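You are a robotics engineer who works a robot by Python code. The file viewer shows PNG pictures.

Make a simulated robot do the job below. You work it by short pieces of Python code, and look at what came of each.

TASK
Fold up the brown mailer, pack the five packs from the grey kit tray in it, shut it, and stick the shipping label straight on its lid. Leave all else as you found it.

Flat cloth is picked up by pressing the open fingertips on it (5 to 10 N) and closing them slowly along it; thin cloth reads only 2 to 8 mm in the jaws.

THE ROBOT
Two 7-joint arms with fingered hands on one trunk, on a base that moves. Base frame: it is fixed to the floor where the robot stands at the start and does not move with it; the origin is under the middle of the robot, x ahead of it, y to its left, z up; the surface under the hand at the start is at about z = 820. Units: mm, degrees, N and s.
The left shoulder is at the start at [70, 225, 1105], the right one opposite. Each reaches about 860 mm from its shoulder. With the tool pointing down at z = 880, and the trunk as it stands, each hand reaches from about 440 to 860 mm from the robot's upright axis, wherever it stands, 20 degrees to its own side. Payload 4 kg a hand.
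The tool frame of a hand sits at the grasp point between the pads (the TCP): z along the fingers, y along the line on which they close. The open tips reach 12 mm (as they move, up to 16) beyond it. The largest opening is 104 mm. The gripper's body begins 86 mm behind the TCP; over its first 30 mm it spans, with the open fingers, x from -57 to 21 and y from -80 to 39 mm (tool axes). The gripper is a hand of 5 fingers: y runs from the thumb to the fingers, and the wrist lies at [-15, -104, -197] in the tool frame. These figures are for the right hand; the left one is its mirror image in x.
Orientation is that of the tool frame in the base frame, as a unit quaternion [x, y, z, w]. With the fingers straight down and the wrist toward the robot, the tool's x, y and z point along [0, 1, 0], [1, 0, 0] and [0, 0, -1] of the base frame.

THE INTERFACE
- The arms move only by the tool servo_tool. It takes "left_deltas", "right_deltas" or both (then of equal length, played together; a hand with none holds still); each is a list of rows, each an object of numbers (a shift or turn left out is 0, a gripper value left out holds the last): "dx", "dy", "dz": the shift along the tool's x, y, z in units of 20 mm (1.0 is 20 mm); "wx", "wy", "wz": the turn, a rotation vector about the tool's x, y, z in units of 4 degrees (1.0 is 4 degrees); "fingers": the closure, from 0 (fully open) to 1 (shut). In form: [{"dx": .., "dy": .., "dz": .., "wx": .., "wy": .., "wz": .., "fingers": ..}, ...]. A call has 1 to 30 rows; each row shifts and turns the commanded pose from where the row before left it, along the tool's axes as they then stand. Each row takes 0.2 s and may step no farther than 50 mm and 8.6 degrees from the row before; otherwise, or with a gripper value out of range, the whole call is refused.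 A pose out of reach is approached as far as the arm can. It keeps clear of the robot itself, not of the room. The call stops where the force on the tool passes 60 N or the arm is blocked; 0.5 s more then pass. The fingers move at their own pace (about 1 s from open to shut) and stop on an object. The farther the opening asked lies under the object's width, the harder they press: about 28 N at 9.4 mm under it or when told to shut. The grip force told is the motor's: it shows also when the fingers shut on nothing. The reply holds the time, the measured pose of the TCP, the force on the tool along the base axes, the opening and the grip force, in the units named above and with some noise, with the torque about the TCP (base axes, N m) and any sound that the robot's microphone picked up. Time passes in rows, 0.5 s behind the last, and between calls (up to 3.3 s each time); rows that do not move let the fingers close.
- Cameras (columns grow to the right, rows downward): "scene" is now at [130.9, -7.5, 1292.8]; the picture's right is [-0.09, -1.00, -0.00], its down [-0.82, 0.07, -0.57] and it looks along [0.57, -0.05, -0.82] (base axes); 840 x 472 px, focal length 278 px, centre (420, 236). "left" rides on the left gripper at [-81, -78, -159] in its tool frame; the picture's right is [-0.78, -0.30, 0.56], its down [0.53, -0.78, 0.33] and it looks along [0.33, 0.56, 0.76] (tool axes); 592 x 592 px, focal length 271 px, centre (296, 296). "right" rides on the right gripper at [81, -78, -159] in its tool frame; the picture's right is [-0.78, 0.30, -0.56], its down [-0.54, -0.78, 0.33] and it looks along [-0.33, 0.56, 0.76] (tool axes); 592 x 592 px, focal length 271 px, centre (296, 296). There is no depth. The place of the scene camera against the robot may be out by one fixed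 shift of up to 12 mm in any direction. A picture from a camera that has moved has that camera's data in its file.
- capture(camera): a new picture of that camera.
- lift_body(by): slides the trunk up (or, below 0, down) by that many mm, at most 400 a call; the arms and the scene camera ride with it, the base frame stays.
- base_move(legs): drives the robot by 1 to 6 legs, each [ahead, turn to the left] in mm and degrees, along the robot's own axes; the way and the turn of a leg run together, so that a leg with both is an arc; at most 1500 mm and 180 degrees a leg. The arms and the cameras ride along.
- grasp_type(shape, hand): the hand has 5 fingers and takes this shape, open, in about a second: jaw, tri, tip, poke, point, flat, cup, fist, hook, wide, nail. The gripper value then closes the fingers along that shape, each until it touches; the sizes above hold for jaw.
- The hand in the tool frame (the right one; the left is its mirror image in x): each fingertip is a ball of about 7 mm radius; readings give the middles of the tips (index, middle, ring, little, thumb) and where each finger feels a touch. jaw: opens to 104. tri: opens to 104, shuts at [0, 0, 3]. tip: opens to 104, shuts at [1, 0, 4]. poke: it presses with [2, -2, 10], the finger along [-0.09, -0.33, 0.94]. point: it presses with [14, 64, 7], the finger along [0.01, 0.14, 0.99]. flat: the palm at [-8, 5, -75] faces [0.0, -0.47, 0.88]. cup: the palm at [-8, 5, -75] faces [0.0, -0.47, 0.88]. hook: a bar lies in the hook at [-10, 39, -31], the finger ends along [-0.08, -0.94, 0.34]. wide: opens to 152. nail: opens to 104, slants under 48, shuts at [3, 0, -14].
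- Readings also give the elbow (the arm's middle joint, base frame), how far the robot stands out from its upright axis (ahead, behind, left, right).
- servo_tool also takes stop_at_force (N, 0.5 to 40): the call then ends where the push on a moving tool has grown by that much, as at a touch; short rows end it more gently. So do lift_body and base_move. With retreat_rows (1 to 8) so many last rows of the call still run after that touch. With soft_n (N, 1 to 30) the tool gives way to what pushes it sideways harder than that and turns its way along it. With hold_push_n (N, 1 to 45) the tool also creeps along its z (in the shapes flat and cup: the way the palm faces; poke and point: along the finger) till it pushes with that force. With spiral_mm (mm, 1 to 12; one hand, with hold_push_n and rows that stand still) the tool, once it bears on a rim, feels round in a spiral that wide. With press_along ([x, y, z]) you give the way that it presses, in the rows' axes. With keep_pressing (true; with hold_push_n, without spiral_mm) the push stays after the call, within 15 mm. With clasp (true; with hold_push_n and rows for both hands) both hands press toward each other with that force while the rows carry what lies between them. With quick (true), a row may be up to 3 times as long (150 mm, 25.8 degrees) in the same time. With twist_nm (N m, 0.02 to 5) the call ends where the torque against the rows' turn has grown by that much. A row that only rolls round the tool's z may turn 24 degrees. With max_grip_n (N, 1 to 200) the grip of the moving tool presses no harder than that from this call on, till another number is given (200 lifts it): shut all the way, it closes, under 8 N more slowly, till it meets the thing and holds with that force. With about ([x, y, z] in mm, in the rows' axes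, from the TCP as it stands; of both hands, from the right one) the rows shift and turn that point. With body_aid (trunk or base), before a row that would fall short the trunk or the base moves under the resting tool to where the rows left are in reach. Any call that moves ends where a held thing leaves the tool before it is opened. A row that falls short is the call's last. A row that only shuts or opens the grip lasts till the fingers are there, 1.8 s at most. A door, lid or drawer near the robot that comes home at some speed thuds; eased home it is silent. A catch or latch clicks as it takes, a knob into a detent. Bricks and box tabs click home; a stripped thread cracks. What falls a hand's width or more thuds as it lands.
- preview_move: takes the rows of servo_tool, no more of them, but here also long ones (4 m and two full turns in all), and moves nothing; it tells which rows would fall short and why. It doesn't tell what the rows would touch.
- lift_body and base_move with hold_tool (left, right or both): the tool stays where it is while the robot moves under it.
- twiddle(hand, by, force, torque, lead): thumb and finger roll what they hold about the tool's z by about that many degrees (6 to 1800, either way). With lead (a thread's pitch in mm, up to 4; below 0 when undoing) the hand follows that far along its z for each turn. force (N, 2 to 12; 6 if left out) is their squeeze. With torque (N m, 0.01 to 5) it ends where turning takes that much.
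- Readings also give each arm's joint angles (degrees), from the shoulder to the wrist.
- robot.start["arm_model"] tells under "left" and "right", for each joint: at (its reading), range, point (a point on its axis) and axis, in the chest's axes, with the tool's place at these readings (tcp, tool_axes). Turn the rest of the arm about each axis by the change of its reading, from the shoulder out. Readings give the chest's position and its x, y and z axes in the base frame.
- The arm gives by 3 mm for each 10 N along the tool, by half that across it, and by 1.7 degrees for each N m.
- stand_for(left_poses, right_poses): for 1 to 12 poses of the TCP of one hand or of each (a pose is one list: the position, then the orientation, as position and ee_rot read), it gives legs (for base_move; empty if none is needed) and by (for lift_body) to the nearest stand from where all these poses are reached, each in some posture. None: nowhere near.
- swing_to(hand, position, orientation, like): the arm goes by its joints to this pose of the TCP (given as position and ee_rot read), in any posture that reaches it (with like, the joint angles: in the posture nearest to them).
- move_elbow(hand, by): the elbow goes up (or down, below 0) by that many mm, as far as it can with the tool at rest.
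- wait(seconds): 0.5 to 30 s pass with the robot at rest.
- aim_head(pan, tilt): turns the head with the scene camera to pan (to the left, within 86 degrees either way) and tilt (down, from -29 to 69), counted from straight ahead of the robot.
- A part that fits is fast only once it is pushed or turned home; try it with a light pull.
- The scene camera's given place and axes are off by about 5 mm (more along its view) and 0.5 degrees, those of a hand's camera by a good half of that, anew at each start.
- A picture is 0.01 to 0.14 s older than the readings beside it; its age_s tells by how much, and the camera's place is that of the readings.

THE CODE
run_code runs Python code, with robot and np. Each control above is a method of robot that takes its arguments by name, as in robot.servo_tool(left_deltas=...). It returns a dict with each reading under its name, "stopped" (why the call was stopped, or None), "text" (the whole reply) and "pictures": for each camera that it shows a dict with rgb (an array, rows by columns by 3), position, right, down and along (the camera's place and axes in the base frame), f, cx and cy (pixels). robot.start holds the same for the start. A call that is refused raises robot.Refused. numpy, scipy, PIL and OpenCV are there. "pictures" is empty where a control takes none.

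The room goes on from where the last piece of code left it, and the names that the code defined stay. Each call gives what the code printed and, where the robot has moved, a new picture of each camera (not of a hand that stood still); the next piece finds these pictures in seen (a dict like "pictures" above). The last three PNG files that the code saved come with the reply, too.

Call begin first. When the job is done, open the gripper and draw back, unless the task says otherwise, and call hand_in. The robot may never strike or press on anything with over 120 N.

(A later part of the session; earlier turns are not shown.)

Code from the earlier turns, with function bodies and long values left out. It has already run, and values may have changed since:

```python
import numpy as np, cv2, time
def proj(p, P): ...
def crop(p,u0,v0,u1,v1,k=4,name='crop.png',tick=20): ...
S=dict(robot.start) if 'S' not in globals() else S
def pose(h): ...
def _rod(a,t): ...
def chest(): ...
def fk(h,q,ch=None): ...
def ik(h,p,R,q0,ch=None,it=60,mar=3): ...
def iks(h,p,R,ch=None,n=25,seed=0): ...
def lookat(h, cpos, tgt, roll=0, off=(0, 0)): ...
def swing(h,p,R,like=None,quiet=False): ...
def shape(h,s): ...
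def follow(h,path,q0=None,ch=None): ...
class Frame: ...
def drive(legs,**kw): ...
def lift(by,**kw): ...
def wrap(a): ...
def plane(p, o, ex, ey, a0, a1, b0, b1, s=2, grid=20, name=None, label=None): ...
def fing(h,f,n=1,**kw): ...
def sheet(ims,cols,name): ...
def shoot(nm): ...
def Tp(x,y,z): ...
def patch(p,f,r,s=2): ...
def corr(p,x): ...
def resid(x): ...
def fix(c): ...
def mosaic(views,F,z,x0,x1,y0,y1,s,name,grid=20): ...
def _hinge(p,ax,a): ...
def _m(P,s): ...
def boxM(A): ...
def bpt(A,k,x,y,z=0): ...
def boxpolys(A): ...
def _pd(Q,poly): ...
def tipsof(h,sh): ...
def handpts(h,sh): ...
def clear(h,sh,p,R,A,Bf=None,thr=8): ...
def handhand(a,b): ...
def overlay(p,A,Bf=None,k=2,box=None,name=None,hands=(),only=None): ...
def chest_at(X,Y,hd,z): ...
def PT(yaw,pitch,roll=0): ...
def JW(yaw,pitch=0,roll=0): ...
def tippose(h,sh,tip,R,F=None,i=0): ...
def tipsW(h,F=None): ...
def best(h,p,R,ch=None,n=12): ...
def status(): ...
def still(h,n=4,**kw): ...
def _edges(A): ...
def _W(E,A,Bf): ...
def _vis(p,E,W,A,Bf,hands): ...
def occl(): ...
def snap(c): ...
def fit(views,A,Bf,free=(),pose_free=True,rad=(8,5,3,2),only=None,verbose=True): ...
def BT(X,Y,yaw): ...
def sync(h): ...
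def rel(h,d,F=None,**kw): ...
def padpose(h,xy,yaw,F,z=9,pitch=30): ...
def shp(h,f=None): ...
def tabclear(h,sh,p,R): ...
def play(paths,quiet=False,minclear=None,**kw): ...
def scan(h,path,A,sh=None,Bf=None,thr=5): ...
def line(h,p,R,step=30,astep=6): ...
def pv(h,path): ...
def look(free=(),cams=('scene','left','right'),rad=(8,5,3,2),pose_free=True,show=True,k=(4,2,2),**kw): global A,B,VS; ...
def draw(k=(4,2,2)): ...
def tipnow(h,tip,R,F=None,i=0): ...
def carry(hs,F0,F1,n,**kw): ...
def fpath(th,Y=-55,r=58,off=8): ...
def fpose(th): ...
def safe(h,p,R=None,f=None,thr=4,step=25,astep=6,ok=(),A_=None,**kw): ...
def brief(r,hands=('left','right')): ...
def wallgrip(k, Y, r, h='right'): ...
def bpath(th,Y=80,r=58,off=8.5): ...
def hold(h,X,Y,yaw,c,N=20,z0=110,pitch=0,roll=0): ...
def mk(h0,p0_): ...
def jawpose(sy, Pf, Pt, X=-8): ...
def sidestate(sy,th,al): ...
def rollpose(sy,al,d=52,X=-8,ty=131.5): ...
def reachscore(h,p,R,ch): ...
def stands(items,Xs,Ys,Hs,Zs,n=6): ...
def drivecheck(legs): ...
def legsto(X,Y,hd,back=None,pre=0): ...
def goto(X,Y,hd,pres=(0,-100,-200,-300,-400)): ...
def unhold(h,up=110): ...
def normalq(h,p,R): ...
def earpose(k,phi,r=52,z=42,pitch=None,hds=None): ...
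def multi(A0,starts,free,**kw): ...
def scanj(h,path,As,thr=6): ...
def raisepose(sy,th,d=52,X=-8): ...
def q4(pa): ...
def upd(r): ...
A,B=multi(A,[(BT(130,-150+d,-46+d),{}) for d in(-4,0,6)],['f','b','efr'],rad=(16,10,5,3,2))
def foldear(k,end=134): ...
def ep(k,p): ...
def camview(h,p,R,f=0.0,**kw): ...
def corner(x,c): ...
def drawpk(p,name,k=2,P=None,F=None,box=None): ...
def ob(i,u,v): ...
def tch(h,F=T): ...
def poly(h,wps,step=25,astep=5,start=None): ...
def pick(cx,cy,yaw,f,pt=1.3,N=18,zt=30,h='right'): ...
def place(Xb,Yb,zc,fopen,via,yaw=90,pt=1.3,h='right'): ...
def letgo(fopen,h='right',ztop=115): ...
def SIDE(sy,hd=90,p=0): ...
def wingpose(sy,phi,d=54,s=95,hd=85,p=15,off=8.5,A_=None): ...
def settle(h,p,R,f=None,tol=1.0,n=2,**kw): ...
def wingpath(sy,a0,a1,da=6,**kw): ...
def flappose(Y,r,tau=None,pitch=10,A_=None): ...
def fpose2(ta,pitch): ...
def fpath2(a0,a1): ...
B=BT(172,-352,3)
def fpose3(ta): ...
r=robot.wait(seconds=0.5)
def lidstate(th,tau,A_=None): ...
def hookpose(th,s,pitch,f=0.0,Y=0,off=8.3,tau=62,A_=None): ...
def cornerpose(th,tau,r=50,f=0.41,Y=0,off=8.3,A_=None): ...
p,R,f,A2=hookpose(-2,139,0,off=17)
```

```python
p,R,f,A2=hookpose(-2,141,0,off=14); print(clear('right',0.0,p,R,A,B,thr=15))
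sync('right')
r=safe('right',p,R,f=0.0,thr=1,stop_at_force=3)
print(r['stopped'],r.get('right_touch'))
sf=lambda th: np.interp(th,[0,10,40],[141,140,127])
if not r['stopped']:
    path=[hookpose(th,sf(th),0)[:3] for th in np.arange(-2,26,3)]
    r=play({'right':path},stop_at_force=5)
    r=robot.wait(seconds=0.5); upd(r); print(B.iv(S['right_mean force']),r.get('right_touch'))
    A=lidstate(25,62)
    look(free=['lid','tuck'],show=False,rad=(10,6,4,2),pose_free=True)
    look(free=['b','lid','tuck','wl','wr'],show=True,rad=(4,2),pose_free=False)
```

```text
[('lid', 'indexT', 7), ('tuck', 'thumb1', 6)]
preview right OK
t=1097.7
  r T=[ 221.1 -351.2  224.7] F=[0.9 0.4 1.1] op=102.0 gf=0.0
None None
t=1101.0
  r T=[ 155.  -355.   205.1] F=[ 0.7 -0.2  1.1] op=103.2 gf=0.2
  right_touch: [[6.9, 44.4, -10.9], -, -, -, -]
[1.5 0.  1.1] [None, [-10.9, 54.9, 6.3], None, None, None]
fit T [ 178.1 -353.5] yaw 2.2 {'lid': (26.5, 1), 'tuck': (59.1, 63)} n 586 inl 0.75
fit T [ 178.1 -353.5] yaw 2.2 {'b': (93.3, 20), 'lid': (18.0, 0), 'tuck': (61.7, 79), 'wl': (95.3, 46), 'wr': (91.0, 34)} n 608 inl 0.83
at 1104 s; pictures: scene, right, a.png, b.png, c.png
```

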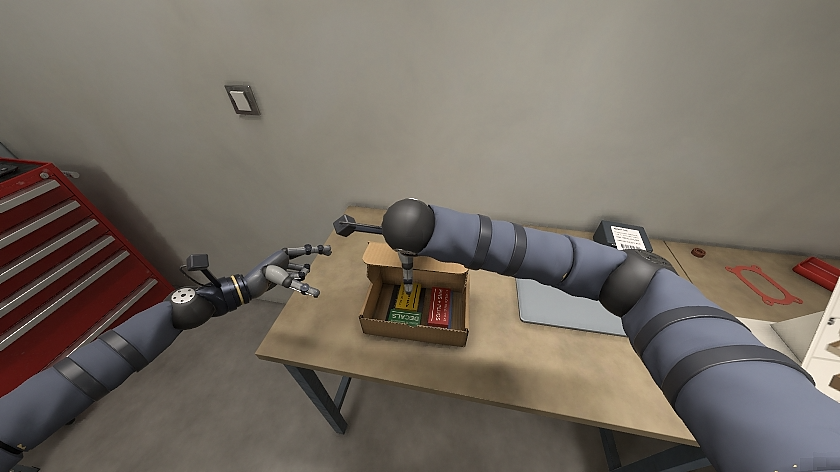

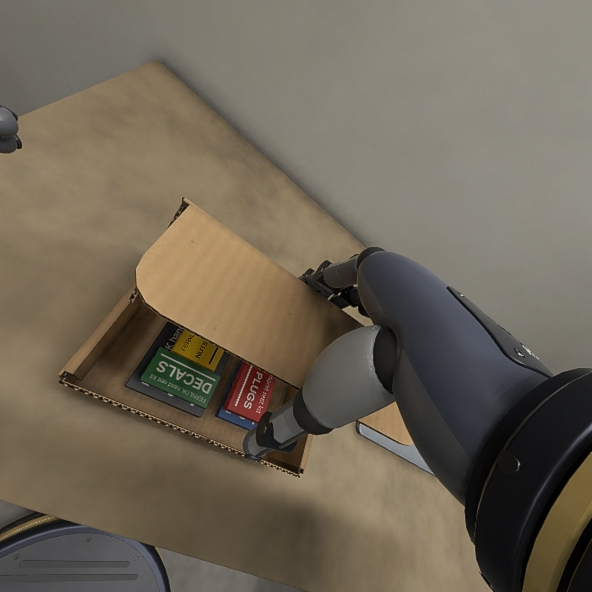

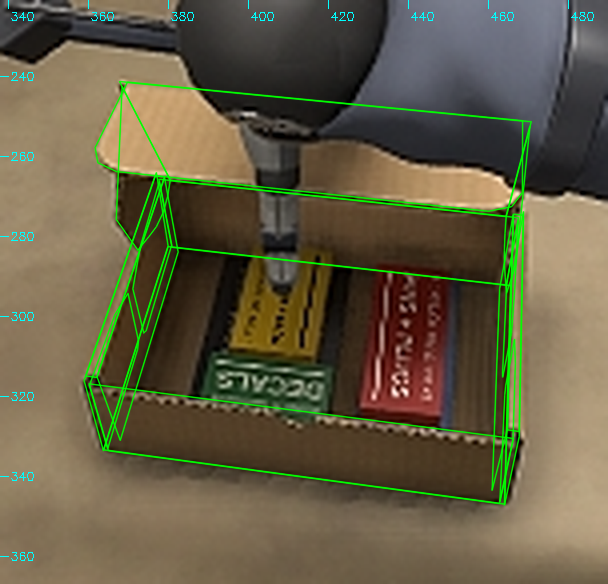

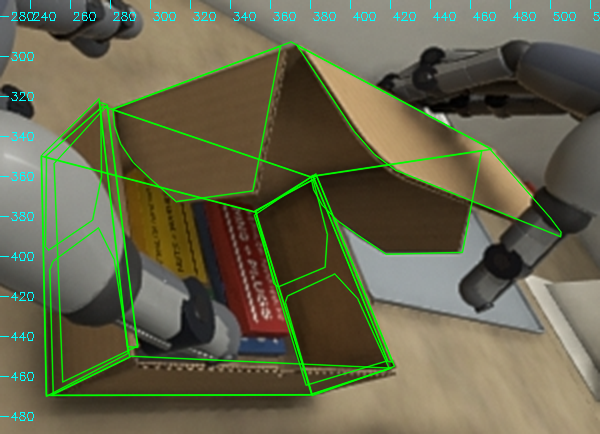

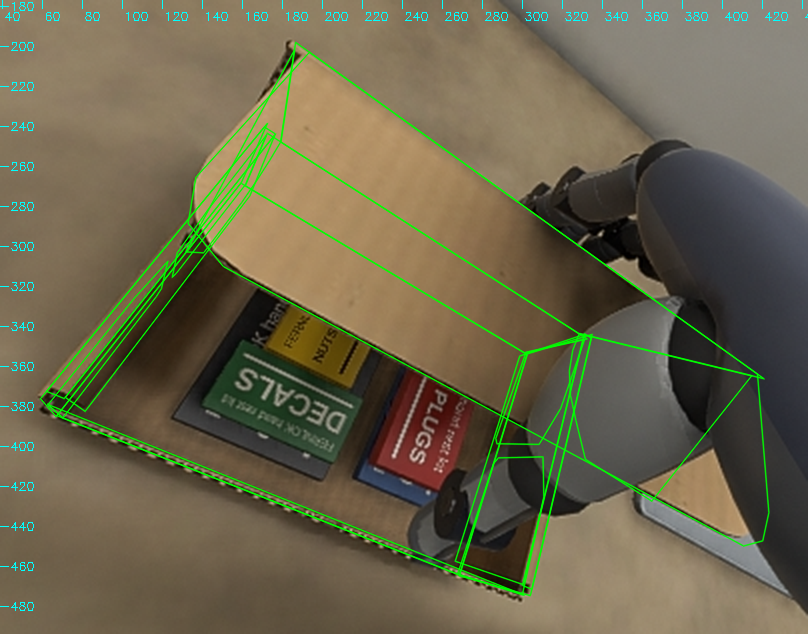

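```python
A['b']=92.5; A['wl']=94.5; A['wr']=94.5; A['f']=88
path=[hookpose(th,sf(th),0)[:3] for th in np.arange(24,48.1,3)]
r=play({'right':path},stop_at_force=4)
r=robot.wait(seconds=0.5); upd(r); print(B.iv(S['right_mean force']),r.get('right_touch'))
A=lidstate(48,62)
look(free=['lid','tuck'],show=False,rad=(8,6,4,2),pose_free=True)
look(free=['f','b','lid','tuck'],show=True,rad=(4,2),pose_free=False)
```

```text
t=1108.6
  r T=[ 108.8 -354.3  175.6] F=[ 1.4 -1.3  2.4] op=101.2 gf=0.0
  right_touch: [[6.4, 54.2, 7.5], [-12.5, 54.6, 8.0], -, -, -]
[ 1.7 -0.5  0.9] [[6.2, 50.5, 7.2], None, None, None, None]
fit T [ 177.4 -353. ] yaw 2.3 {'lid': (44.4, 35), 'tuck': (61.1, 82)} n 442 inl 0.77
fit T [ 177.4 -353. ] yaw 2.3 {'f': (88.5, 95), 'b': (91.6, 2), 'lid': (47.1, 36), 'tuck': (59.9, 33)} n 387 inl 0.77
at 1111 s; pictures: scene, right, a.png, b.png, c.png
```

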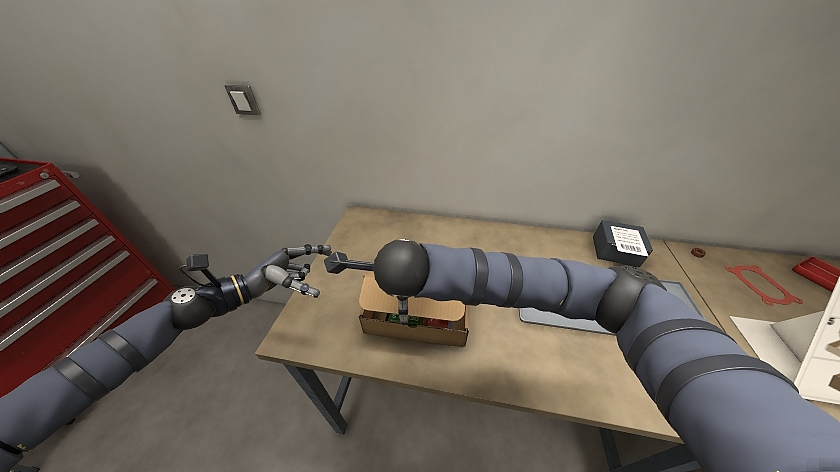

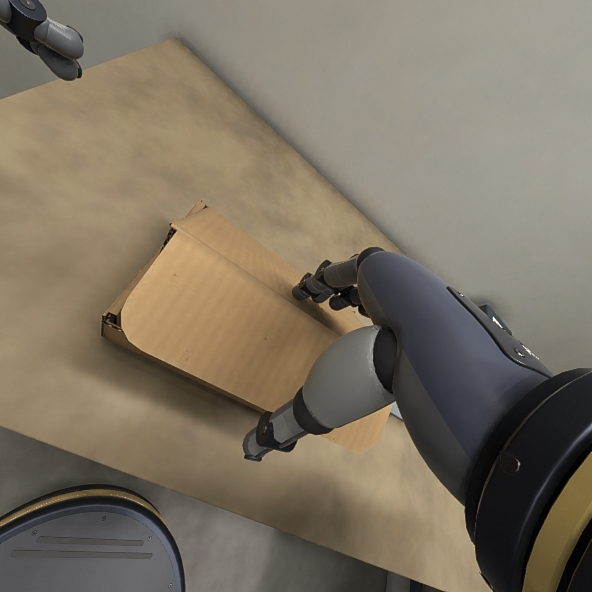

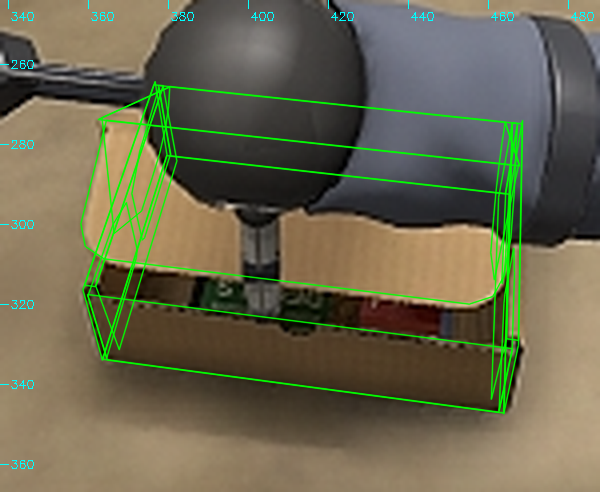

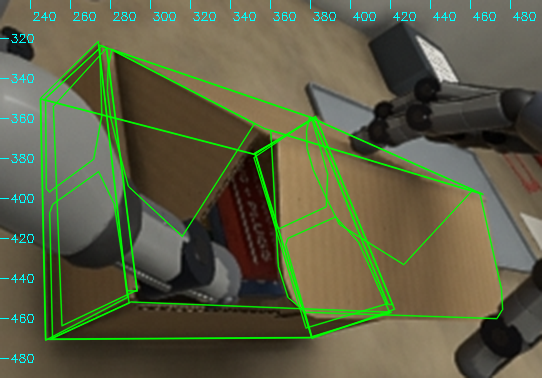

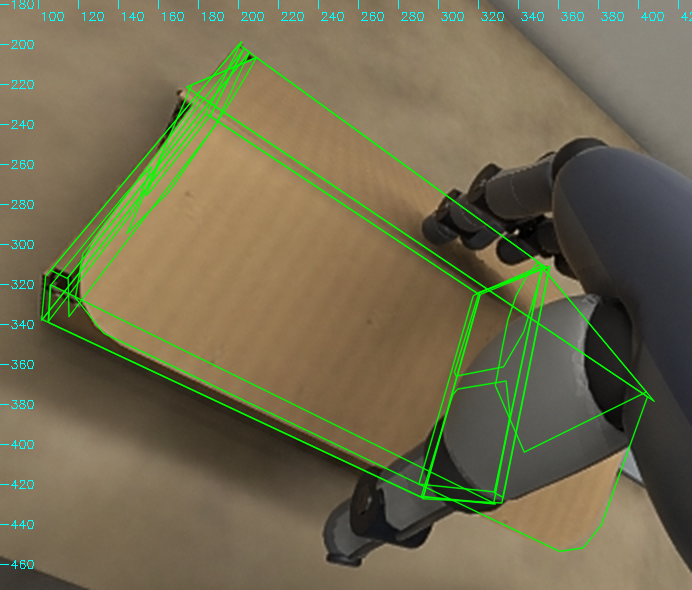

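```python
A['b']=92; A=lidstate(48,60.5)
cam_off=np.array([-81,-78,-159.])
def campic(h,p,R):
    s=1 if h=='right' else -1
    if h=='right': rt,dn,al=np.array([-0.78,0.30,-0.56]),np.array([-0.54,-0.78,0.33]),np.array([-0.33,0.56,0.76])
    else: rt,dn,al=np.array([-0.78,-0.30,0.56]),np.array([0.53,-0.78,0.33]),np.array([0.33,0.56,0.76])
    return dict(position=p+R@np.array([81*s,-78,-159.]),right=R@rt,down=R@dn,along=R@al,f=271,cx=296,cy=296)
for hd,pi_ in [(85,15),(70,15),(55,15),(55,30),(70,35),(45,25)]:
    R=SIDE(1,hd,pi_); p=np.array([-78,300,200.])-R@cam_off
    c=campic('left',B.P(p),B.M(R))
    print(hd,pi_,p,[np.round(proj(c,B.P(x))[:2]).tolist() for x in ([-80,120,79],[-80,-120,79],[-70,107,140],[80,120,79])],best('left',B.P(p),B.M(R)),clear('left',0.0,B.P(p),B.M(R),A,B,thr=30))
```

```text
85 15 [ 11.3 174.7  80.6] [[400.0, 487.0], [512.0, 451.0], [492.0, 435.0], [324.0, 293.0]] (45, [54, 48, -92, 67, 18, 38, 127], 'el', [-195, 35, 301]) []
70 15 [ 40.7 202.1  80.6] [[436.0, 599.0], [597.0, 591.0], [567.0, 561.0], [366.0, 344.0]] (61, [49, 50, -85, 71, 35, 25, 111], 'el', [-214, 39, 291]) []
55 15 [ 62.  236.1  80.6] [[479.0, 793.0], [758.0, 885.0], [697.0, 804.0], [408.0, 407.0]] (68, [39, 50, -70, 76, 68, 15, 77], 'el', [-237, 34, 267]) []
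55 30 [ 41.6 265.1  50.4] [[618.0, 758.0], [1069.0, 943.0], [953.0, 831.0], [490.0, 373.0]] (64, [25, 48, -45, 80, 71, -7, 53], 'el', [-276, 23, 235]) [('table', 'littleT', 16)]
70 35 [ 24.  247.9  42.5] [[590.0, 559.0], [858.0, 569.0], [797.0, 529.0], [458.0, 296.0]] (56, [26, 47, -42, 75, 108, -23, 6], 'el', [-267, 21, 235]) [('table', 'littleT', 11)]
45 25 [ 54.8 277.5  59.4] [[623.0, 990.0], [1375.0, 1568.0], [1134.0, 1262.0], [499.0, 440.0]] (62, [16, 39, -27, 81, 35, -11, 81], 'el', [-290, -15, 192]) [('table', 'littleT', 21)]
at 1111 s; pictures: none, as the robot has not moved
```

```python
R=SIDE(1,98,12); p=np.array([-78,330,205.])-R@cam_off
c=campic('left',B.P(p),B.M(R)); print(p,[np.round(proj(c,B.P(x))[:2]).tolist() for x in ([-80,120,79],[-80,-120,79],[-70,107,140],[80,120,79])])
sync('left')
safe('left',B.P(p),B.M(R),f=0.0,thr=20)
# right: lift thumb a little, close to D=76 with the fingers staying put
fs=[0.1,0.2,0.3,0.41]
path=[hookpose(48,126,-6,f=0.0)[:3]]+[hookpose(48,126,-8,f=f_)[:3] for f_ in fs]
path+= [path[-1]]*2
r=play({'right':path},stop_at_force=4)
print(tipsW('right',B)[[0,1,4]],r.get('right_touch'))
print(bpt(A,'tuck',360.5,0,-8.3),bpt(A,'lid',283.5,0,-8.3))
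look(free=['lid','tuck'],show=True,rad=(6,4,2),pose_free=True)
```

```text
[-20.1 181.8  92.7] [[369.0, 417.0], [445.0, 379.0], [434.0, 369.0], [291.0, 267.0]]
preview left OK
t=1115.7
  l T=[ 152.6 -170.7   93.3] F=[-0.4  0.2 -0.4] op=96.9 gf=0.0
  right_touch: [[5.9, 42.6, 11.2], -, -, -, -]
t=1117.7
  r T=[ 132.  -352.1  180.4] F=[ 0.7 -0.4  0.1] op=86.8 gf=4.8
  right_touch: [[5.8, 43.0, 9.2], -, -, -, -]
[[ -0.    8.4 169.6]
 [  3.4  -8.2 169.6]
 [-90.5   1.8 183.1]] [[5.8, 43.0, 9.2], None, None, None, None]
[-87.    0.  173.1] [-11.3   0.  169.2]
fit T [ 177.8 -353.3] yaw 2.5 {'lid': (42.4, 20), 'tuck': (60.7, 117)} n 463 inl 0.85
at 1118 s; pictures: scene, right, left, a.png, b.png, c.png
```

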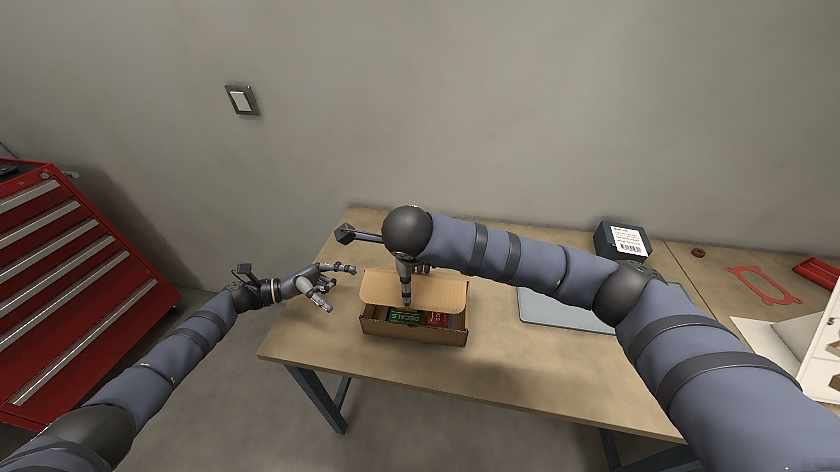

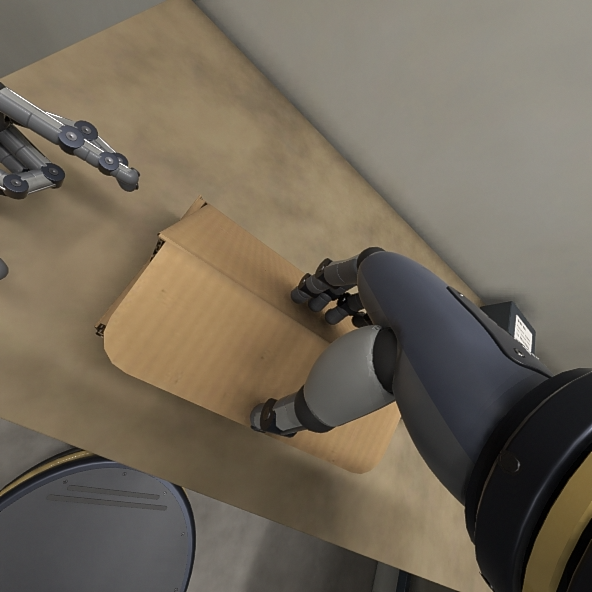

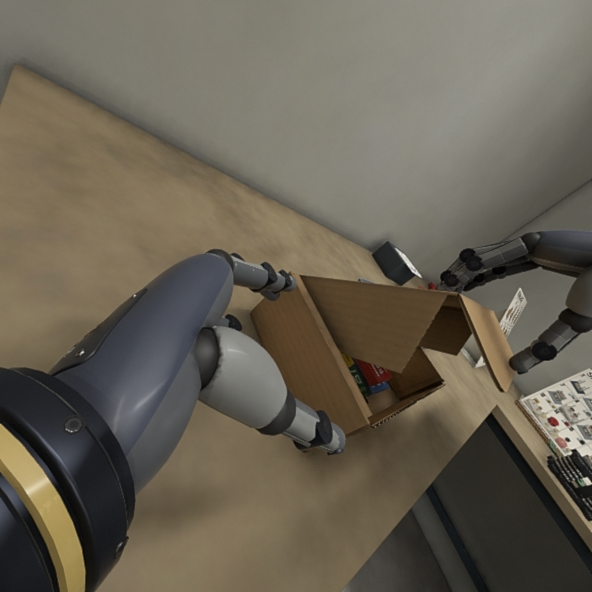

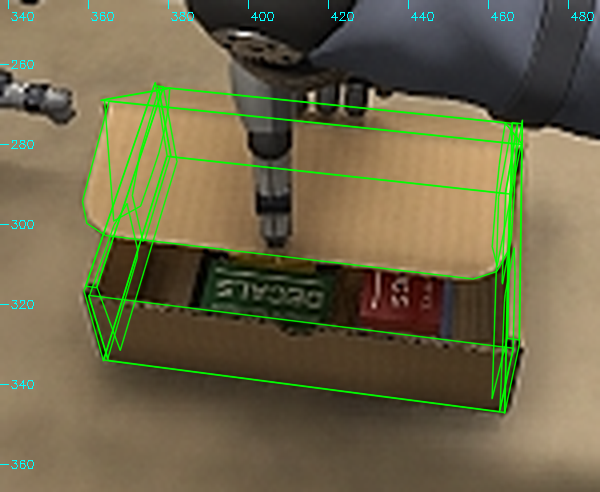

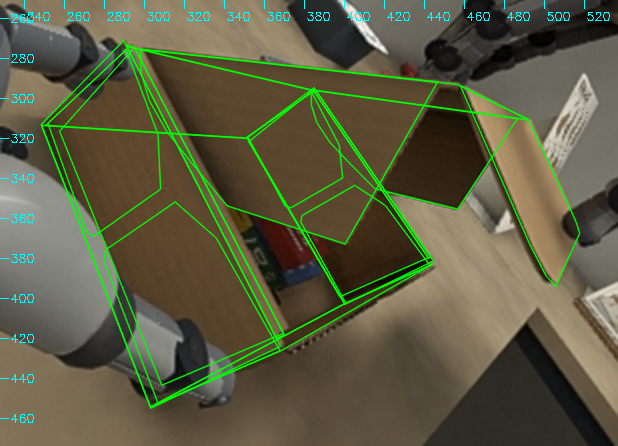

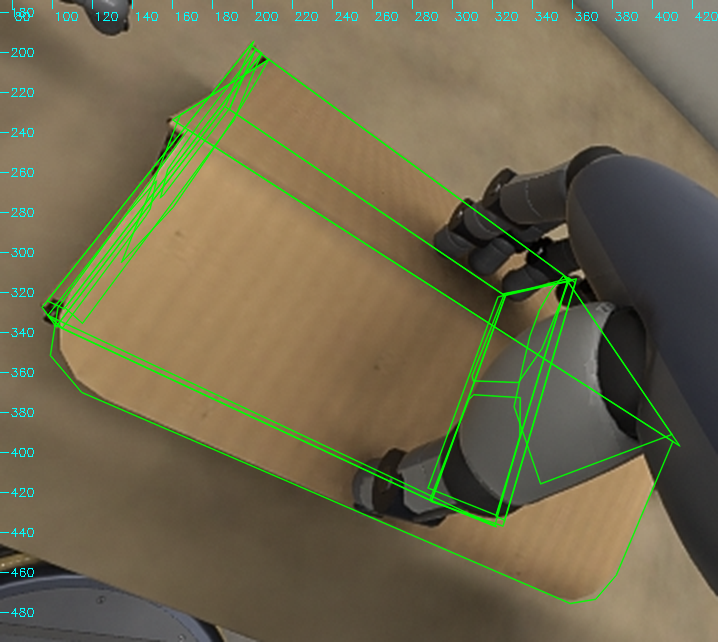

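```python
r=robot.wait(seconds=1.5); upd(r); print(S['right_opening'],S['right_finger_force'],S['right_fingertips'],r.get('right_touch'),B.iv(S['right_mean force']))
print(tipsW('right',B)[[0,1,4]])
```

```text
61.0 0.1 [[5.8, 38.1, 3.8], [-10.6, 38.2, 2.2], [-27.0, 38.4, 0.0], [-43.1, 40.2, -12.8], [0.0, -37.8, 3.4]] [None, [-11.5, 36.6, 12.3], None, None, None] [ 0.3 -0.2  0.7]
[[ -8.7   9.  171.5]
 [ -8.5  -7.4 173.1]
 [-83.9   3.4 182.3]]
at 1121 s; pictures: scene, right
```

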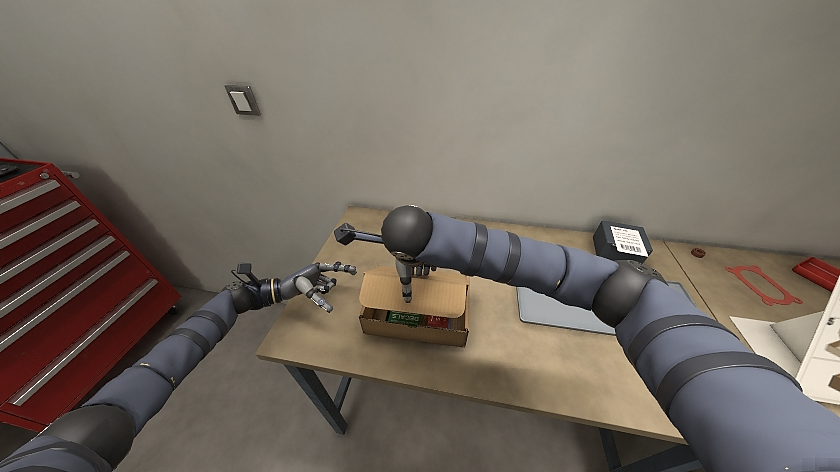

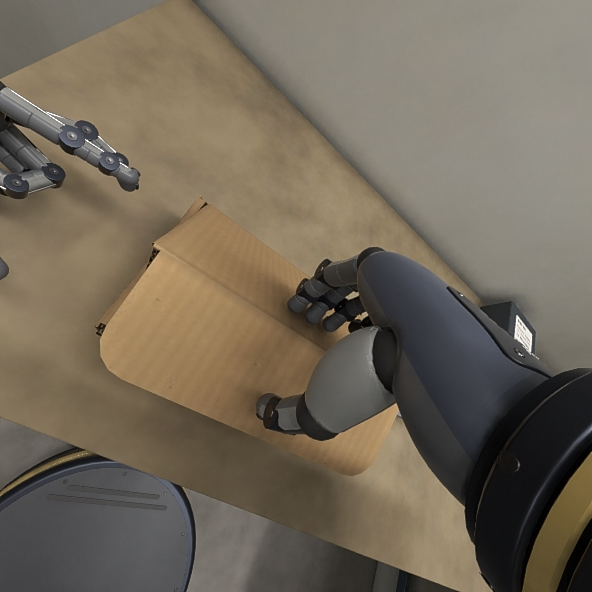

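```python
sync('right')
TH=[48,49,51,54]; TU=[58,75,90,107]
st=[(np.interp(t,TU,TH),t) for t in np.arange(58,107.1,3.5)]
path=[cornerpose(*s_)[:3] for s_ in st]
pv('right',[p_[:2] for p_ in path[::2]]+[cornerpose(66,105)[:2]])
r=play({'right':path},stop_at_force=8)
r=robot.wait(seconds=0.5); upd(r); print(B.iv(S['right_mean force']),r.get('right_touch'),S['right_opening'])
print(tipsW('right',B)[[0,1,4]])
A=lidstate(54,105)
look(free=['lid','tuck'],show=True,rad=(10,6,4,2),pose_free=True)
print('theta',A['lid']+A['b']-90,'tip',bpt(A,'tuck',383,0,-1.25),'wall',bpt(A,'f',-157.5,0,1.25))
```

```text
preview right OK
t=1127.5
  r T=[ 139.6 -355.9  134.1] F=[-3.3 -0.2  1.7] op=63.6 gf=0.1
  right_touch: [-, -, -, -, [0.4, -35.4, 7.4]]
[-3.4  0.3  1.9] [None, None, None, None, [0.3, -34.3, 6.7]] 61.9
[[ -0.4   4.8 139.5]
 [ -2.3 -11.9 138.6]
 [-75.9  -0.7 121.7]]
fit T [ 177.7 -351.8] yaw 2.3 {'lid': (55.4, 46), 'tuck': (101.6, 82)} n 419 inl 0.85
theta 57.36084107844579 tip [-79.2   0.   94. ] wall [-80.4   0.   78.8]
at 1128 s; pictures: scene, right, a.png, b.png, c.png
```

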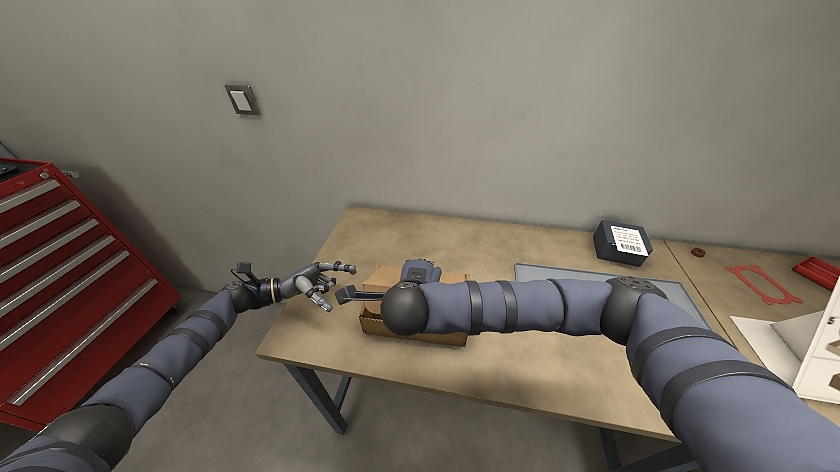

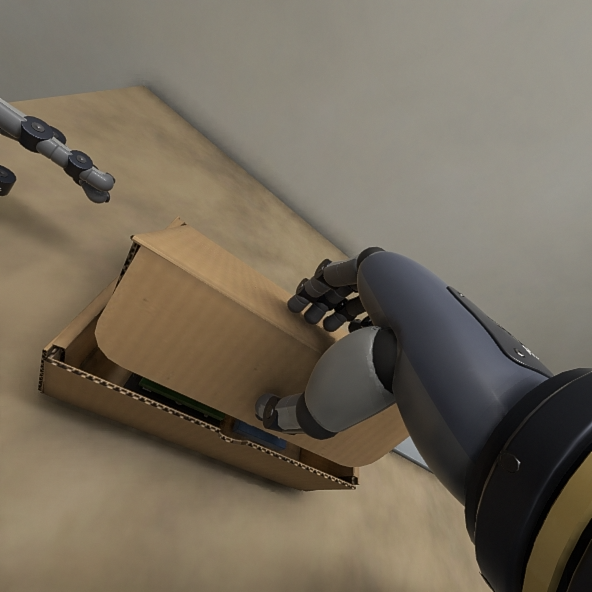

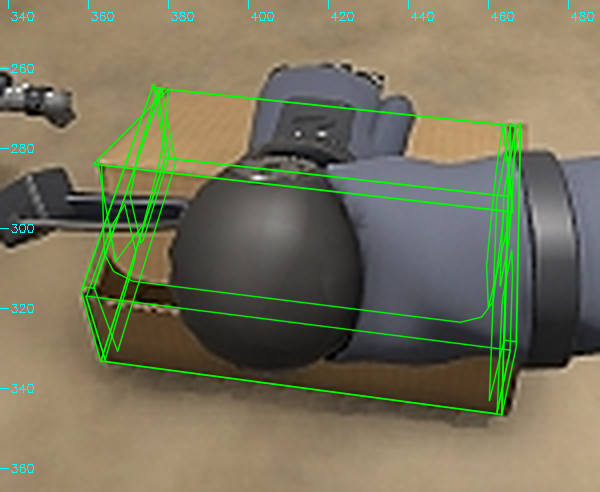

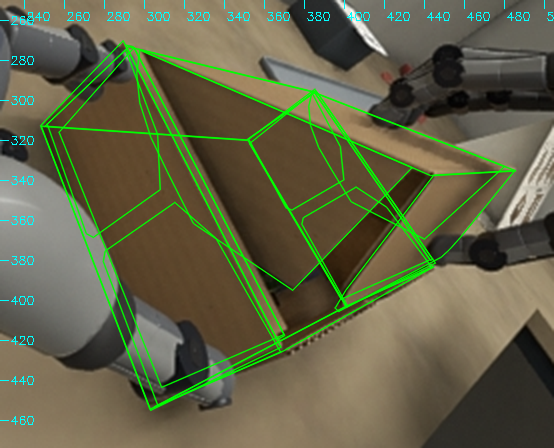

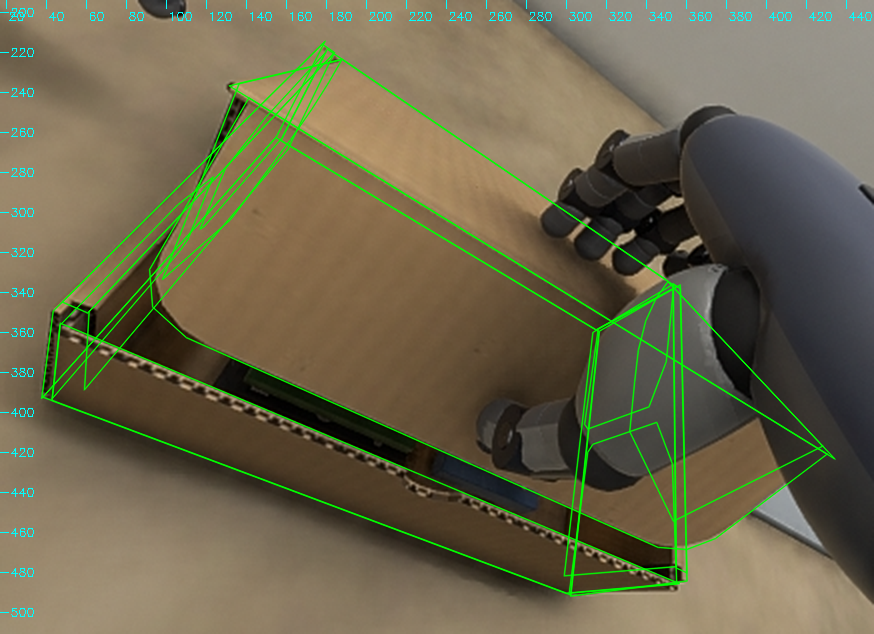

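```python
sync('right')
pm,Rm,_,_,s_,pi_=cornerpose(57.4,101.6,r=46); p,R=pose('right')
th_now=tipsW('right',B)[4]; th_mod=B.ip(pm+Rm@np.array([0,-38,3.5])); print(th_now,th_mod,s_,pi_,np.degrees(np.arcsin(B.iM(R)[0,2])))
dl=th_now-th_mod; dl[1]=0
def cp(th,tau):
    p_,R_,f_=cornerpose(th,tau,r=46)[:3]; return (p_+B.R@dl,R_,f_)
path=[cp(58,103),cp(59,105),cp(60,106),cp(61,106),cp(62,106)]
r=play({'right':path},stop_at_force=5)
r=robot.wait(seconds=0.5); upd(r); print(B.iv(S['right_mean force']),r.get('right_touch'),S['right_opening'])
A=lidstate(62,106)
look(free=['f','lid','tuck'],show=True,rad=(6,4,2),pose_free=True)
print('theta',A['lid']+A['b']-90,'tip',bpt(A,'tuck',383,0,-1.25),'wall',bpt(A,'f',-157.5,0,1.25))
pl=snap('left'); crop(pl,340,320,480,450,8,'d.png')
```

```text
[-74.   -3.1 121.9] [-76.4   0.  121.2] 99.66666666666667 13.903689916215594 14.03662601188936
t=1132.1
  r T=[ 139.9 -354.9  123.6] F=[-2.4 -1.6  1.4] op=60.8 gf=0.0
  right_touch: [-, -, -, -, [-1.0, -33.1, 6.2]]
[-3.  -1.5  1.9] [None, None, None, None, [0.4, -33.2, 6.1]] 60.5
fit T [ 178.3 -352.4] yaw 2.3 {'f': (88.7, 67), 'lid': (58.9, 51), 'tuck': (105.7, 70)} n 424 inl 0.81
theta 60.93168463482215 tip [-74.9   0.   82.8] wall [-80.    0.   78.8]
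at 1135 s; pictures: scene, right, b.png, c.png, d.png
```

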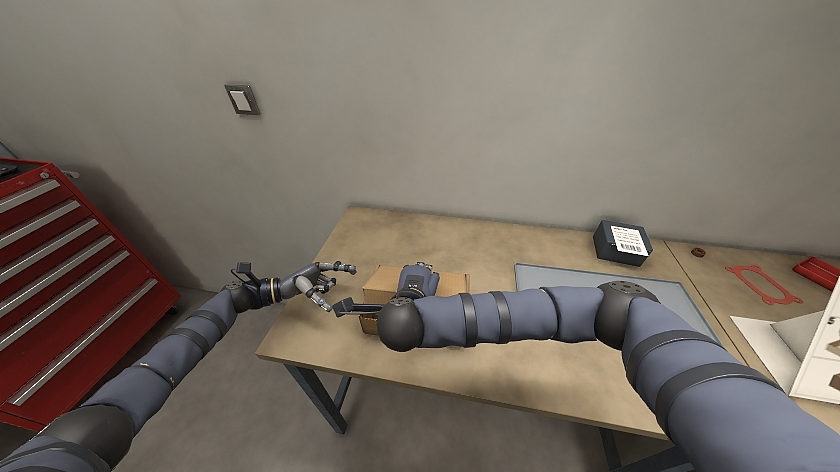

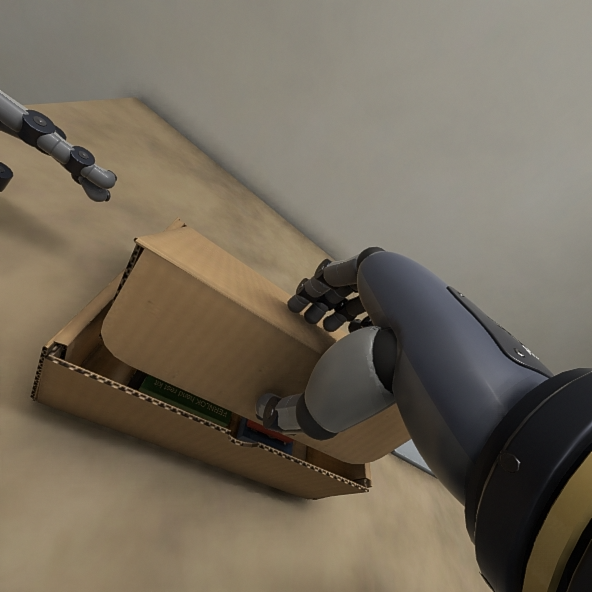

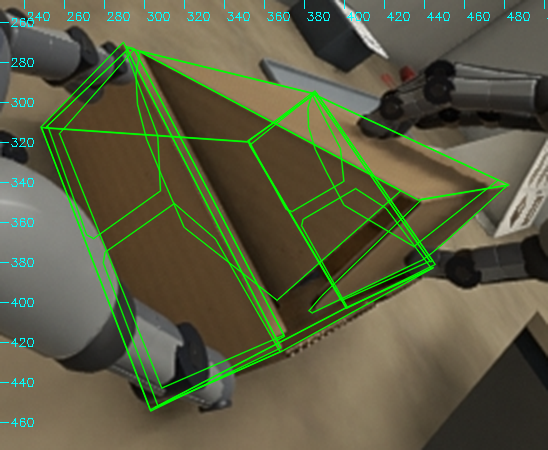

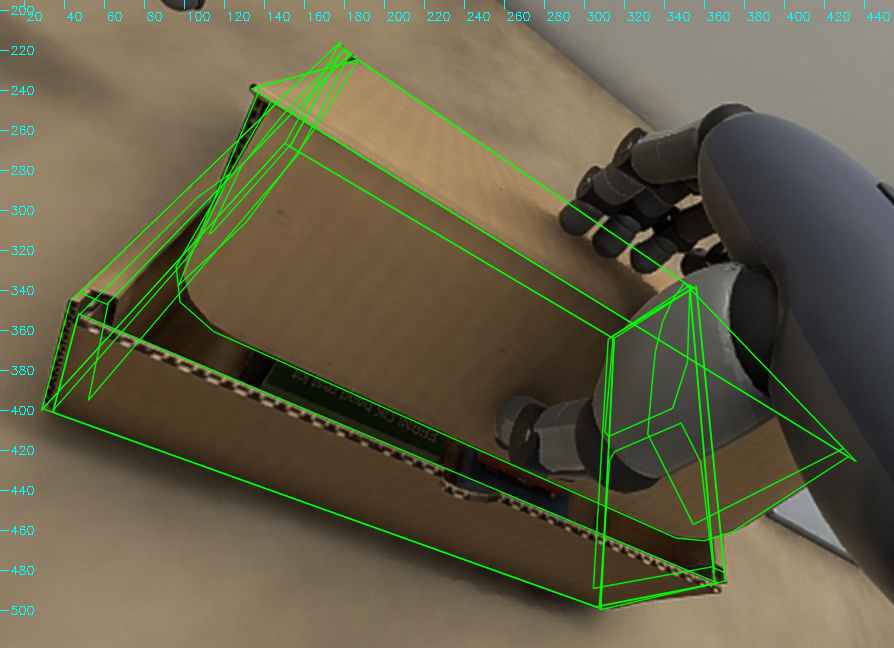

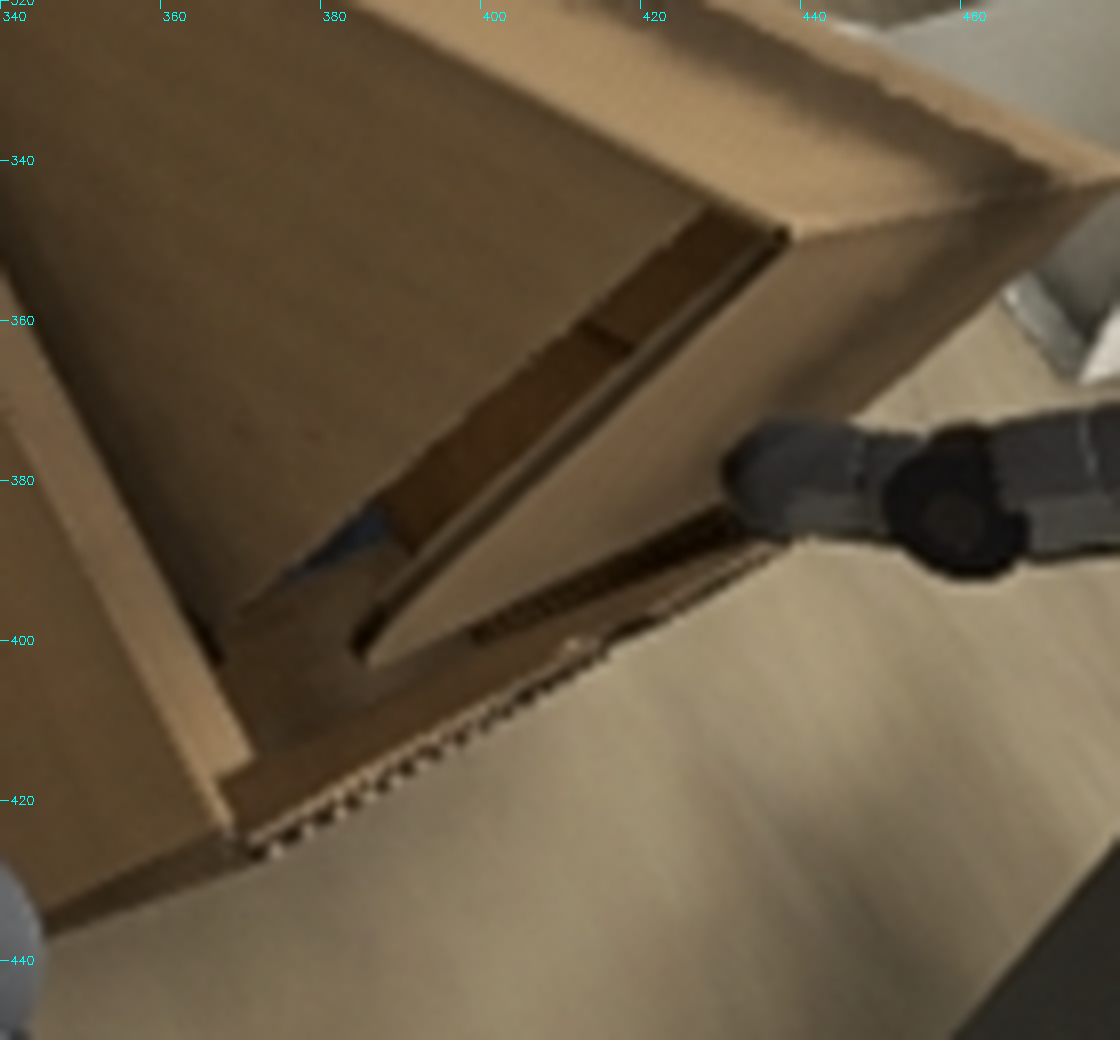

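```python
path=[cp(63,105.5),cp(64.5,105),cp(66,104),cp(67.5,103),cp(69,102),cp(70,101)]
print([np.round(B.ip(p_[0]+p_[1]@np.array([0,-38,3.5])),1).tolist() for p_ in path])
r=play({'right':path},stop_at_force=5)
r=robot.wait(seconds=0.5); upd(r); print(B.iv(S['right_mean force']),r.get('right_touch'),S['right_opening'])
print(tipsW('right',B)[[0,1,4]])
A=lidstate(69,101)
look(free=['f','lid','tuck'],show=True,rad=(6,4,2),pose_free=True)
print('theta',A['lid']+A['b']-90,'tip',bpt(A,'tuck',383,0,-1.25),'wall',bpt(A,'f',-157.5,0,1.25))
```

```text
[[-74.4, -0.0, 105.5], [-75.5, -0.0, 101.6], [-76.7, 0.0, 97.8], [-77.9, 0.0, 94.0], [-79.1, 0.0, 90.1], [-80.0, -0.0, 87.6]]
t=1138.3
  r T=[ 129.6 -354.   109.7] F=[-1.2 -1.   1.4] op=60.4 gf=0.0
  right_touch: [-, [-11.6, 33.1, 8.0], -, -, [0.6, -32.9, 7.2]]
[-1.5 -0.6  1.1] [None, None, None, None, [-0.2, -32.7, 7.5]] 61.0
[[-12.9   6.4 123.5]
 [-12.4 -10.  123.2]
 [-82.9  -0.1  89.6]]
fit T [ 178.1 -352.4] yaw 2.2 {'f': (88.8, 73), 'lid': (66.1, 62), 'tuck': (102.1, 62)} n 438 inl 0.8
theta 68.14164630863291 tip [-78.8   0.   64.5] wall [-79.9   0.   78.8]
at 1139 s; pictures: scene, right, a.png, b.png, c.png
```

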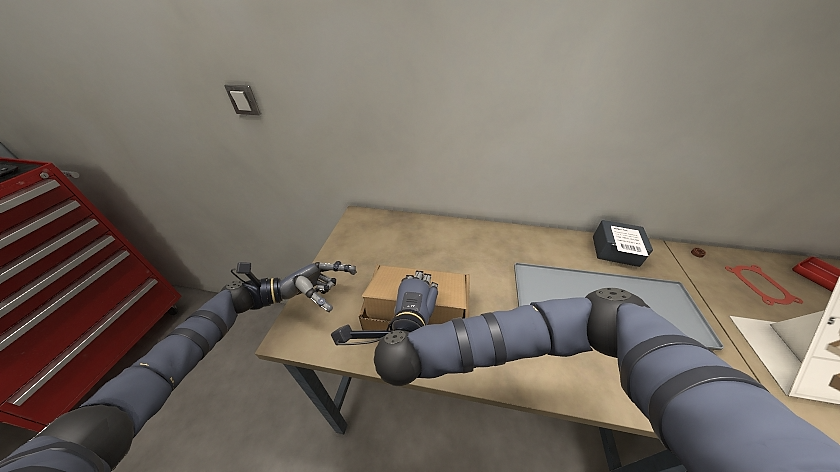

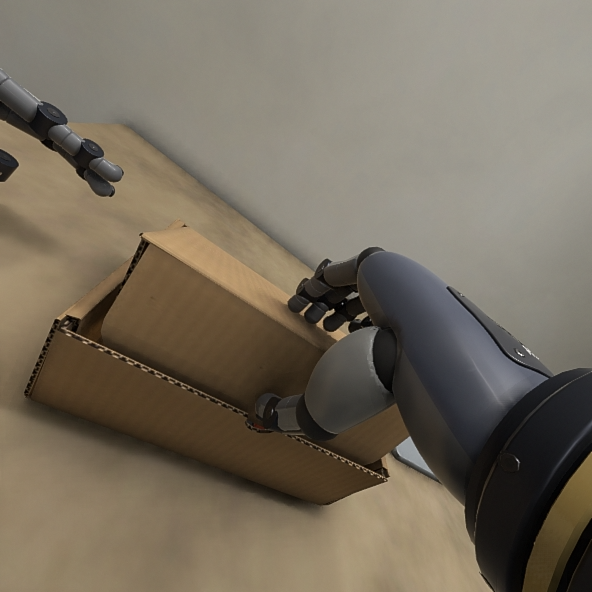

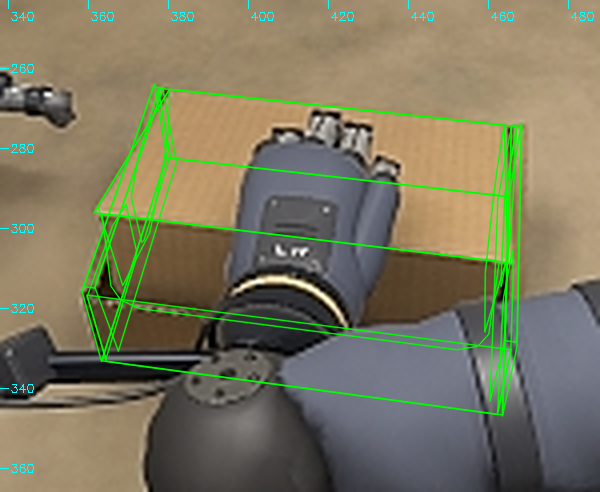

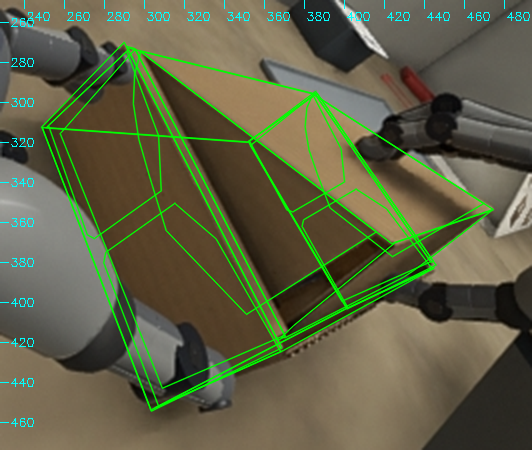

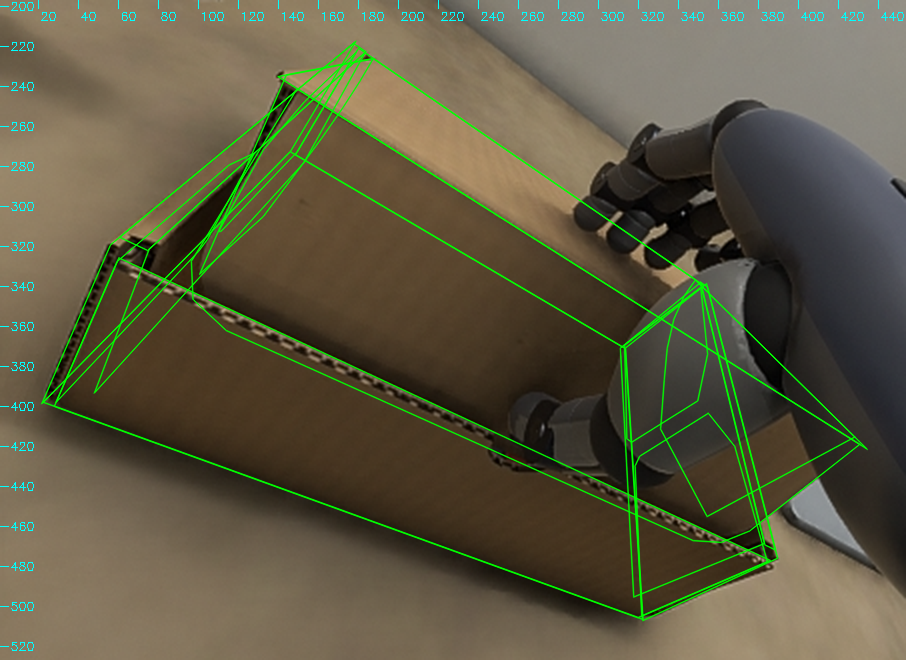

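```python
sync('right')
c=tipsW('right',B)[[0,1]].mean(0); hg=bpt(A,'lid',157.5,0,0)
th0=68.3; u=np.array([-np.sin(np.radians(th0)),0,np.cos(np.radians(th0))]); w=np.array([np.cos(np.radians(th0)),0,np.sin(np.radians(th0))])
s0=(c-hg)@u; o0=(c-hg)@w; pi0=np.degrees(np.arcsin(B.iM(pose('right')[1])[0,2])); print(s0,o0,pi0)
path=[hookpose(th0+1.0*k/8,s0+(120-s0)*k/8,pi0+(4-pi0)*k/8,f=0.41,off=o0)[:3] for k in range(1,9)]
r=play({'right':path},stop_at_force=6)
print(r.get('right_touch'))
if not r['stopped']:
    path=[hookpose(th,120,4,f=0.41,off=o0)[:3] for th in np.arange(71,81.1,2)]
    r=play({'right':path},stop_at_force=7)
r=robot.wait(seconds=0.5); upd(r); print(B.iv(S['right_mean force']),r.get('right_touch'))
A=lidstate(80,97)
look(free=['f','lid','tuck'],show=True,rad=(6,4,2),pose_free=True)
print('theta',A['lid']+A['b']-90,'tip',bpt(A,'tuck',383,0,-1.25),'wall',bpt(A,'f',-157.5,0,1.25))
```

```text
99.52154096704542 8.404684866767571 26.66641927802778
t=1143.9
  r T=[ 109.4 -356.3  129. ] F=[1.3 0.4 0.5] op=59.2 gf=0.0
  right_touch: [-, [-11.7, 36.3, 11.6], -, -, -]
[None, [-11.7, 36.3, 11.6], None, None, None]
t=1145.5
  r T=[ 101.4 -354.4  106.7] F=[0.6 0.1 2. ] op=59.6 gf=0.1
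  right_touch: [-, [-10.7, 37.2, 11.7], -, -, -]
[0.6 0.3 1.5] [None, [-10.2, 36.7, 12.2], None, None, None]
fit T [ 177.5 -352.3] yaw 2.3 {'f': (86.9, 60), 'lid': (79.1, 63), 'tuck': (96.6, 24)} n 371 inl 0.74
theta 81.09313365146517 tip [-78.5   0.   30.1] wall [-82.5   0.   78.8]
at 1146 s; pictures: scene, right, a.png, b.png, c.png
```

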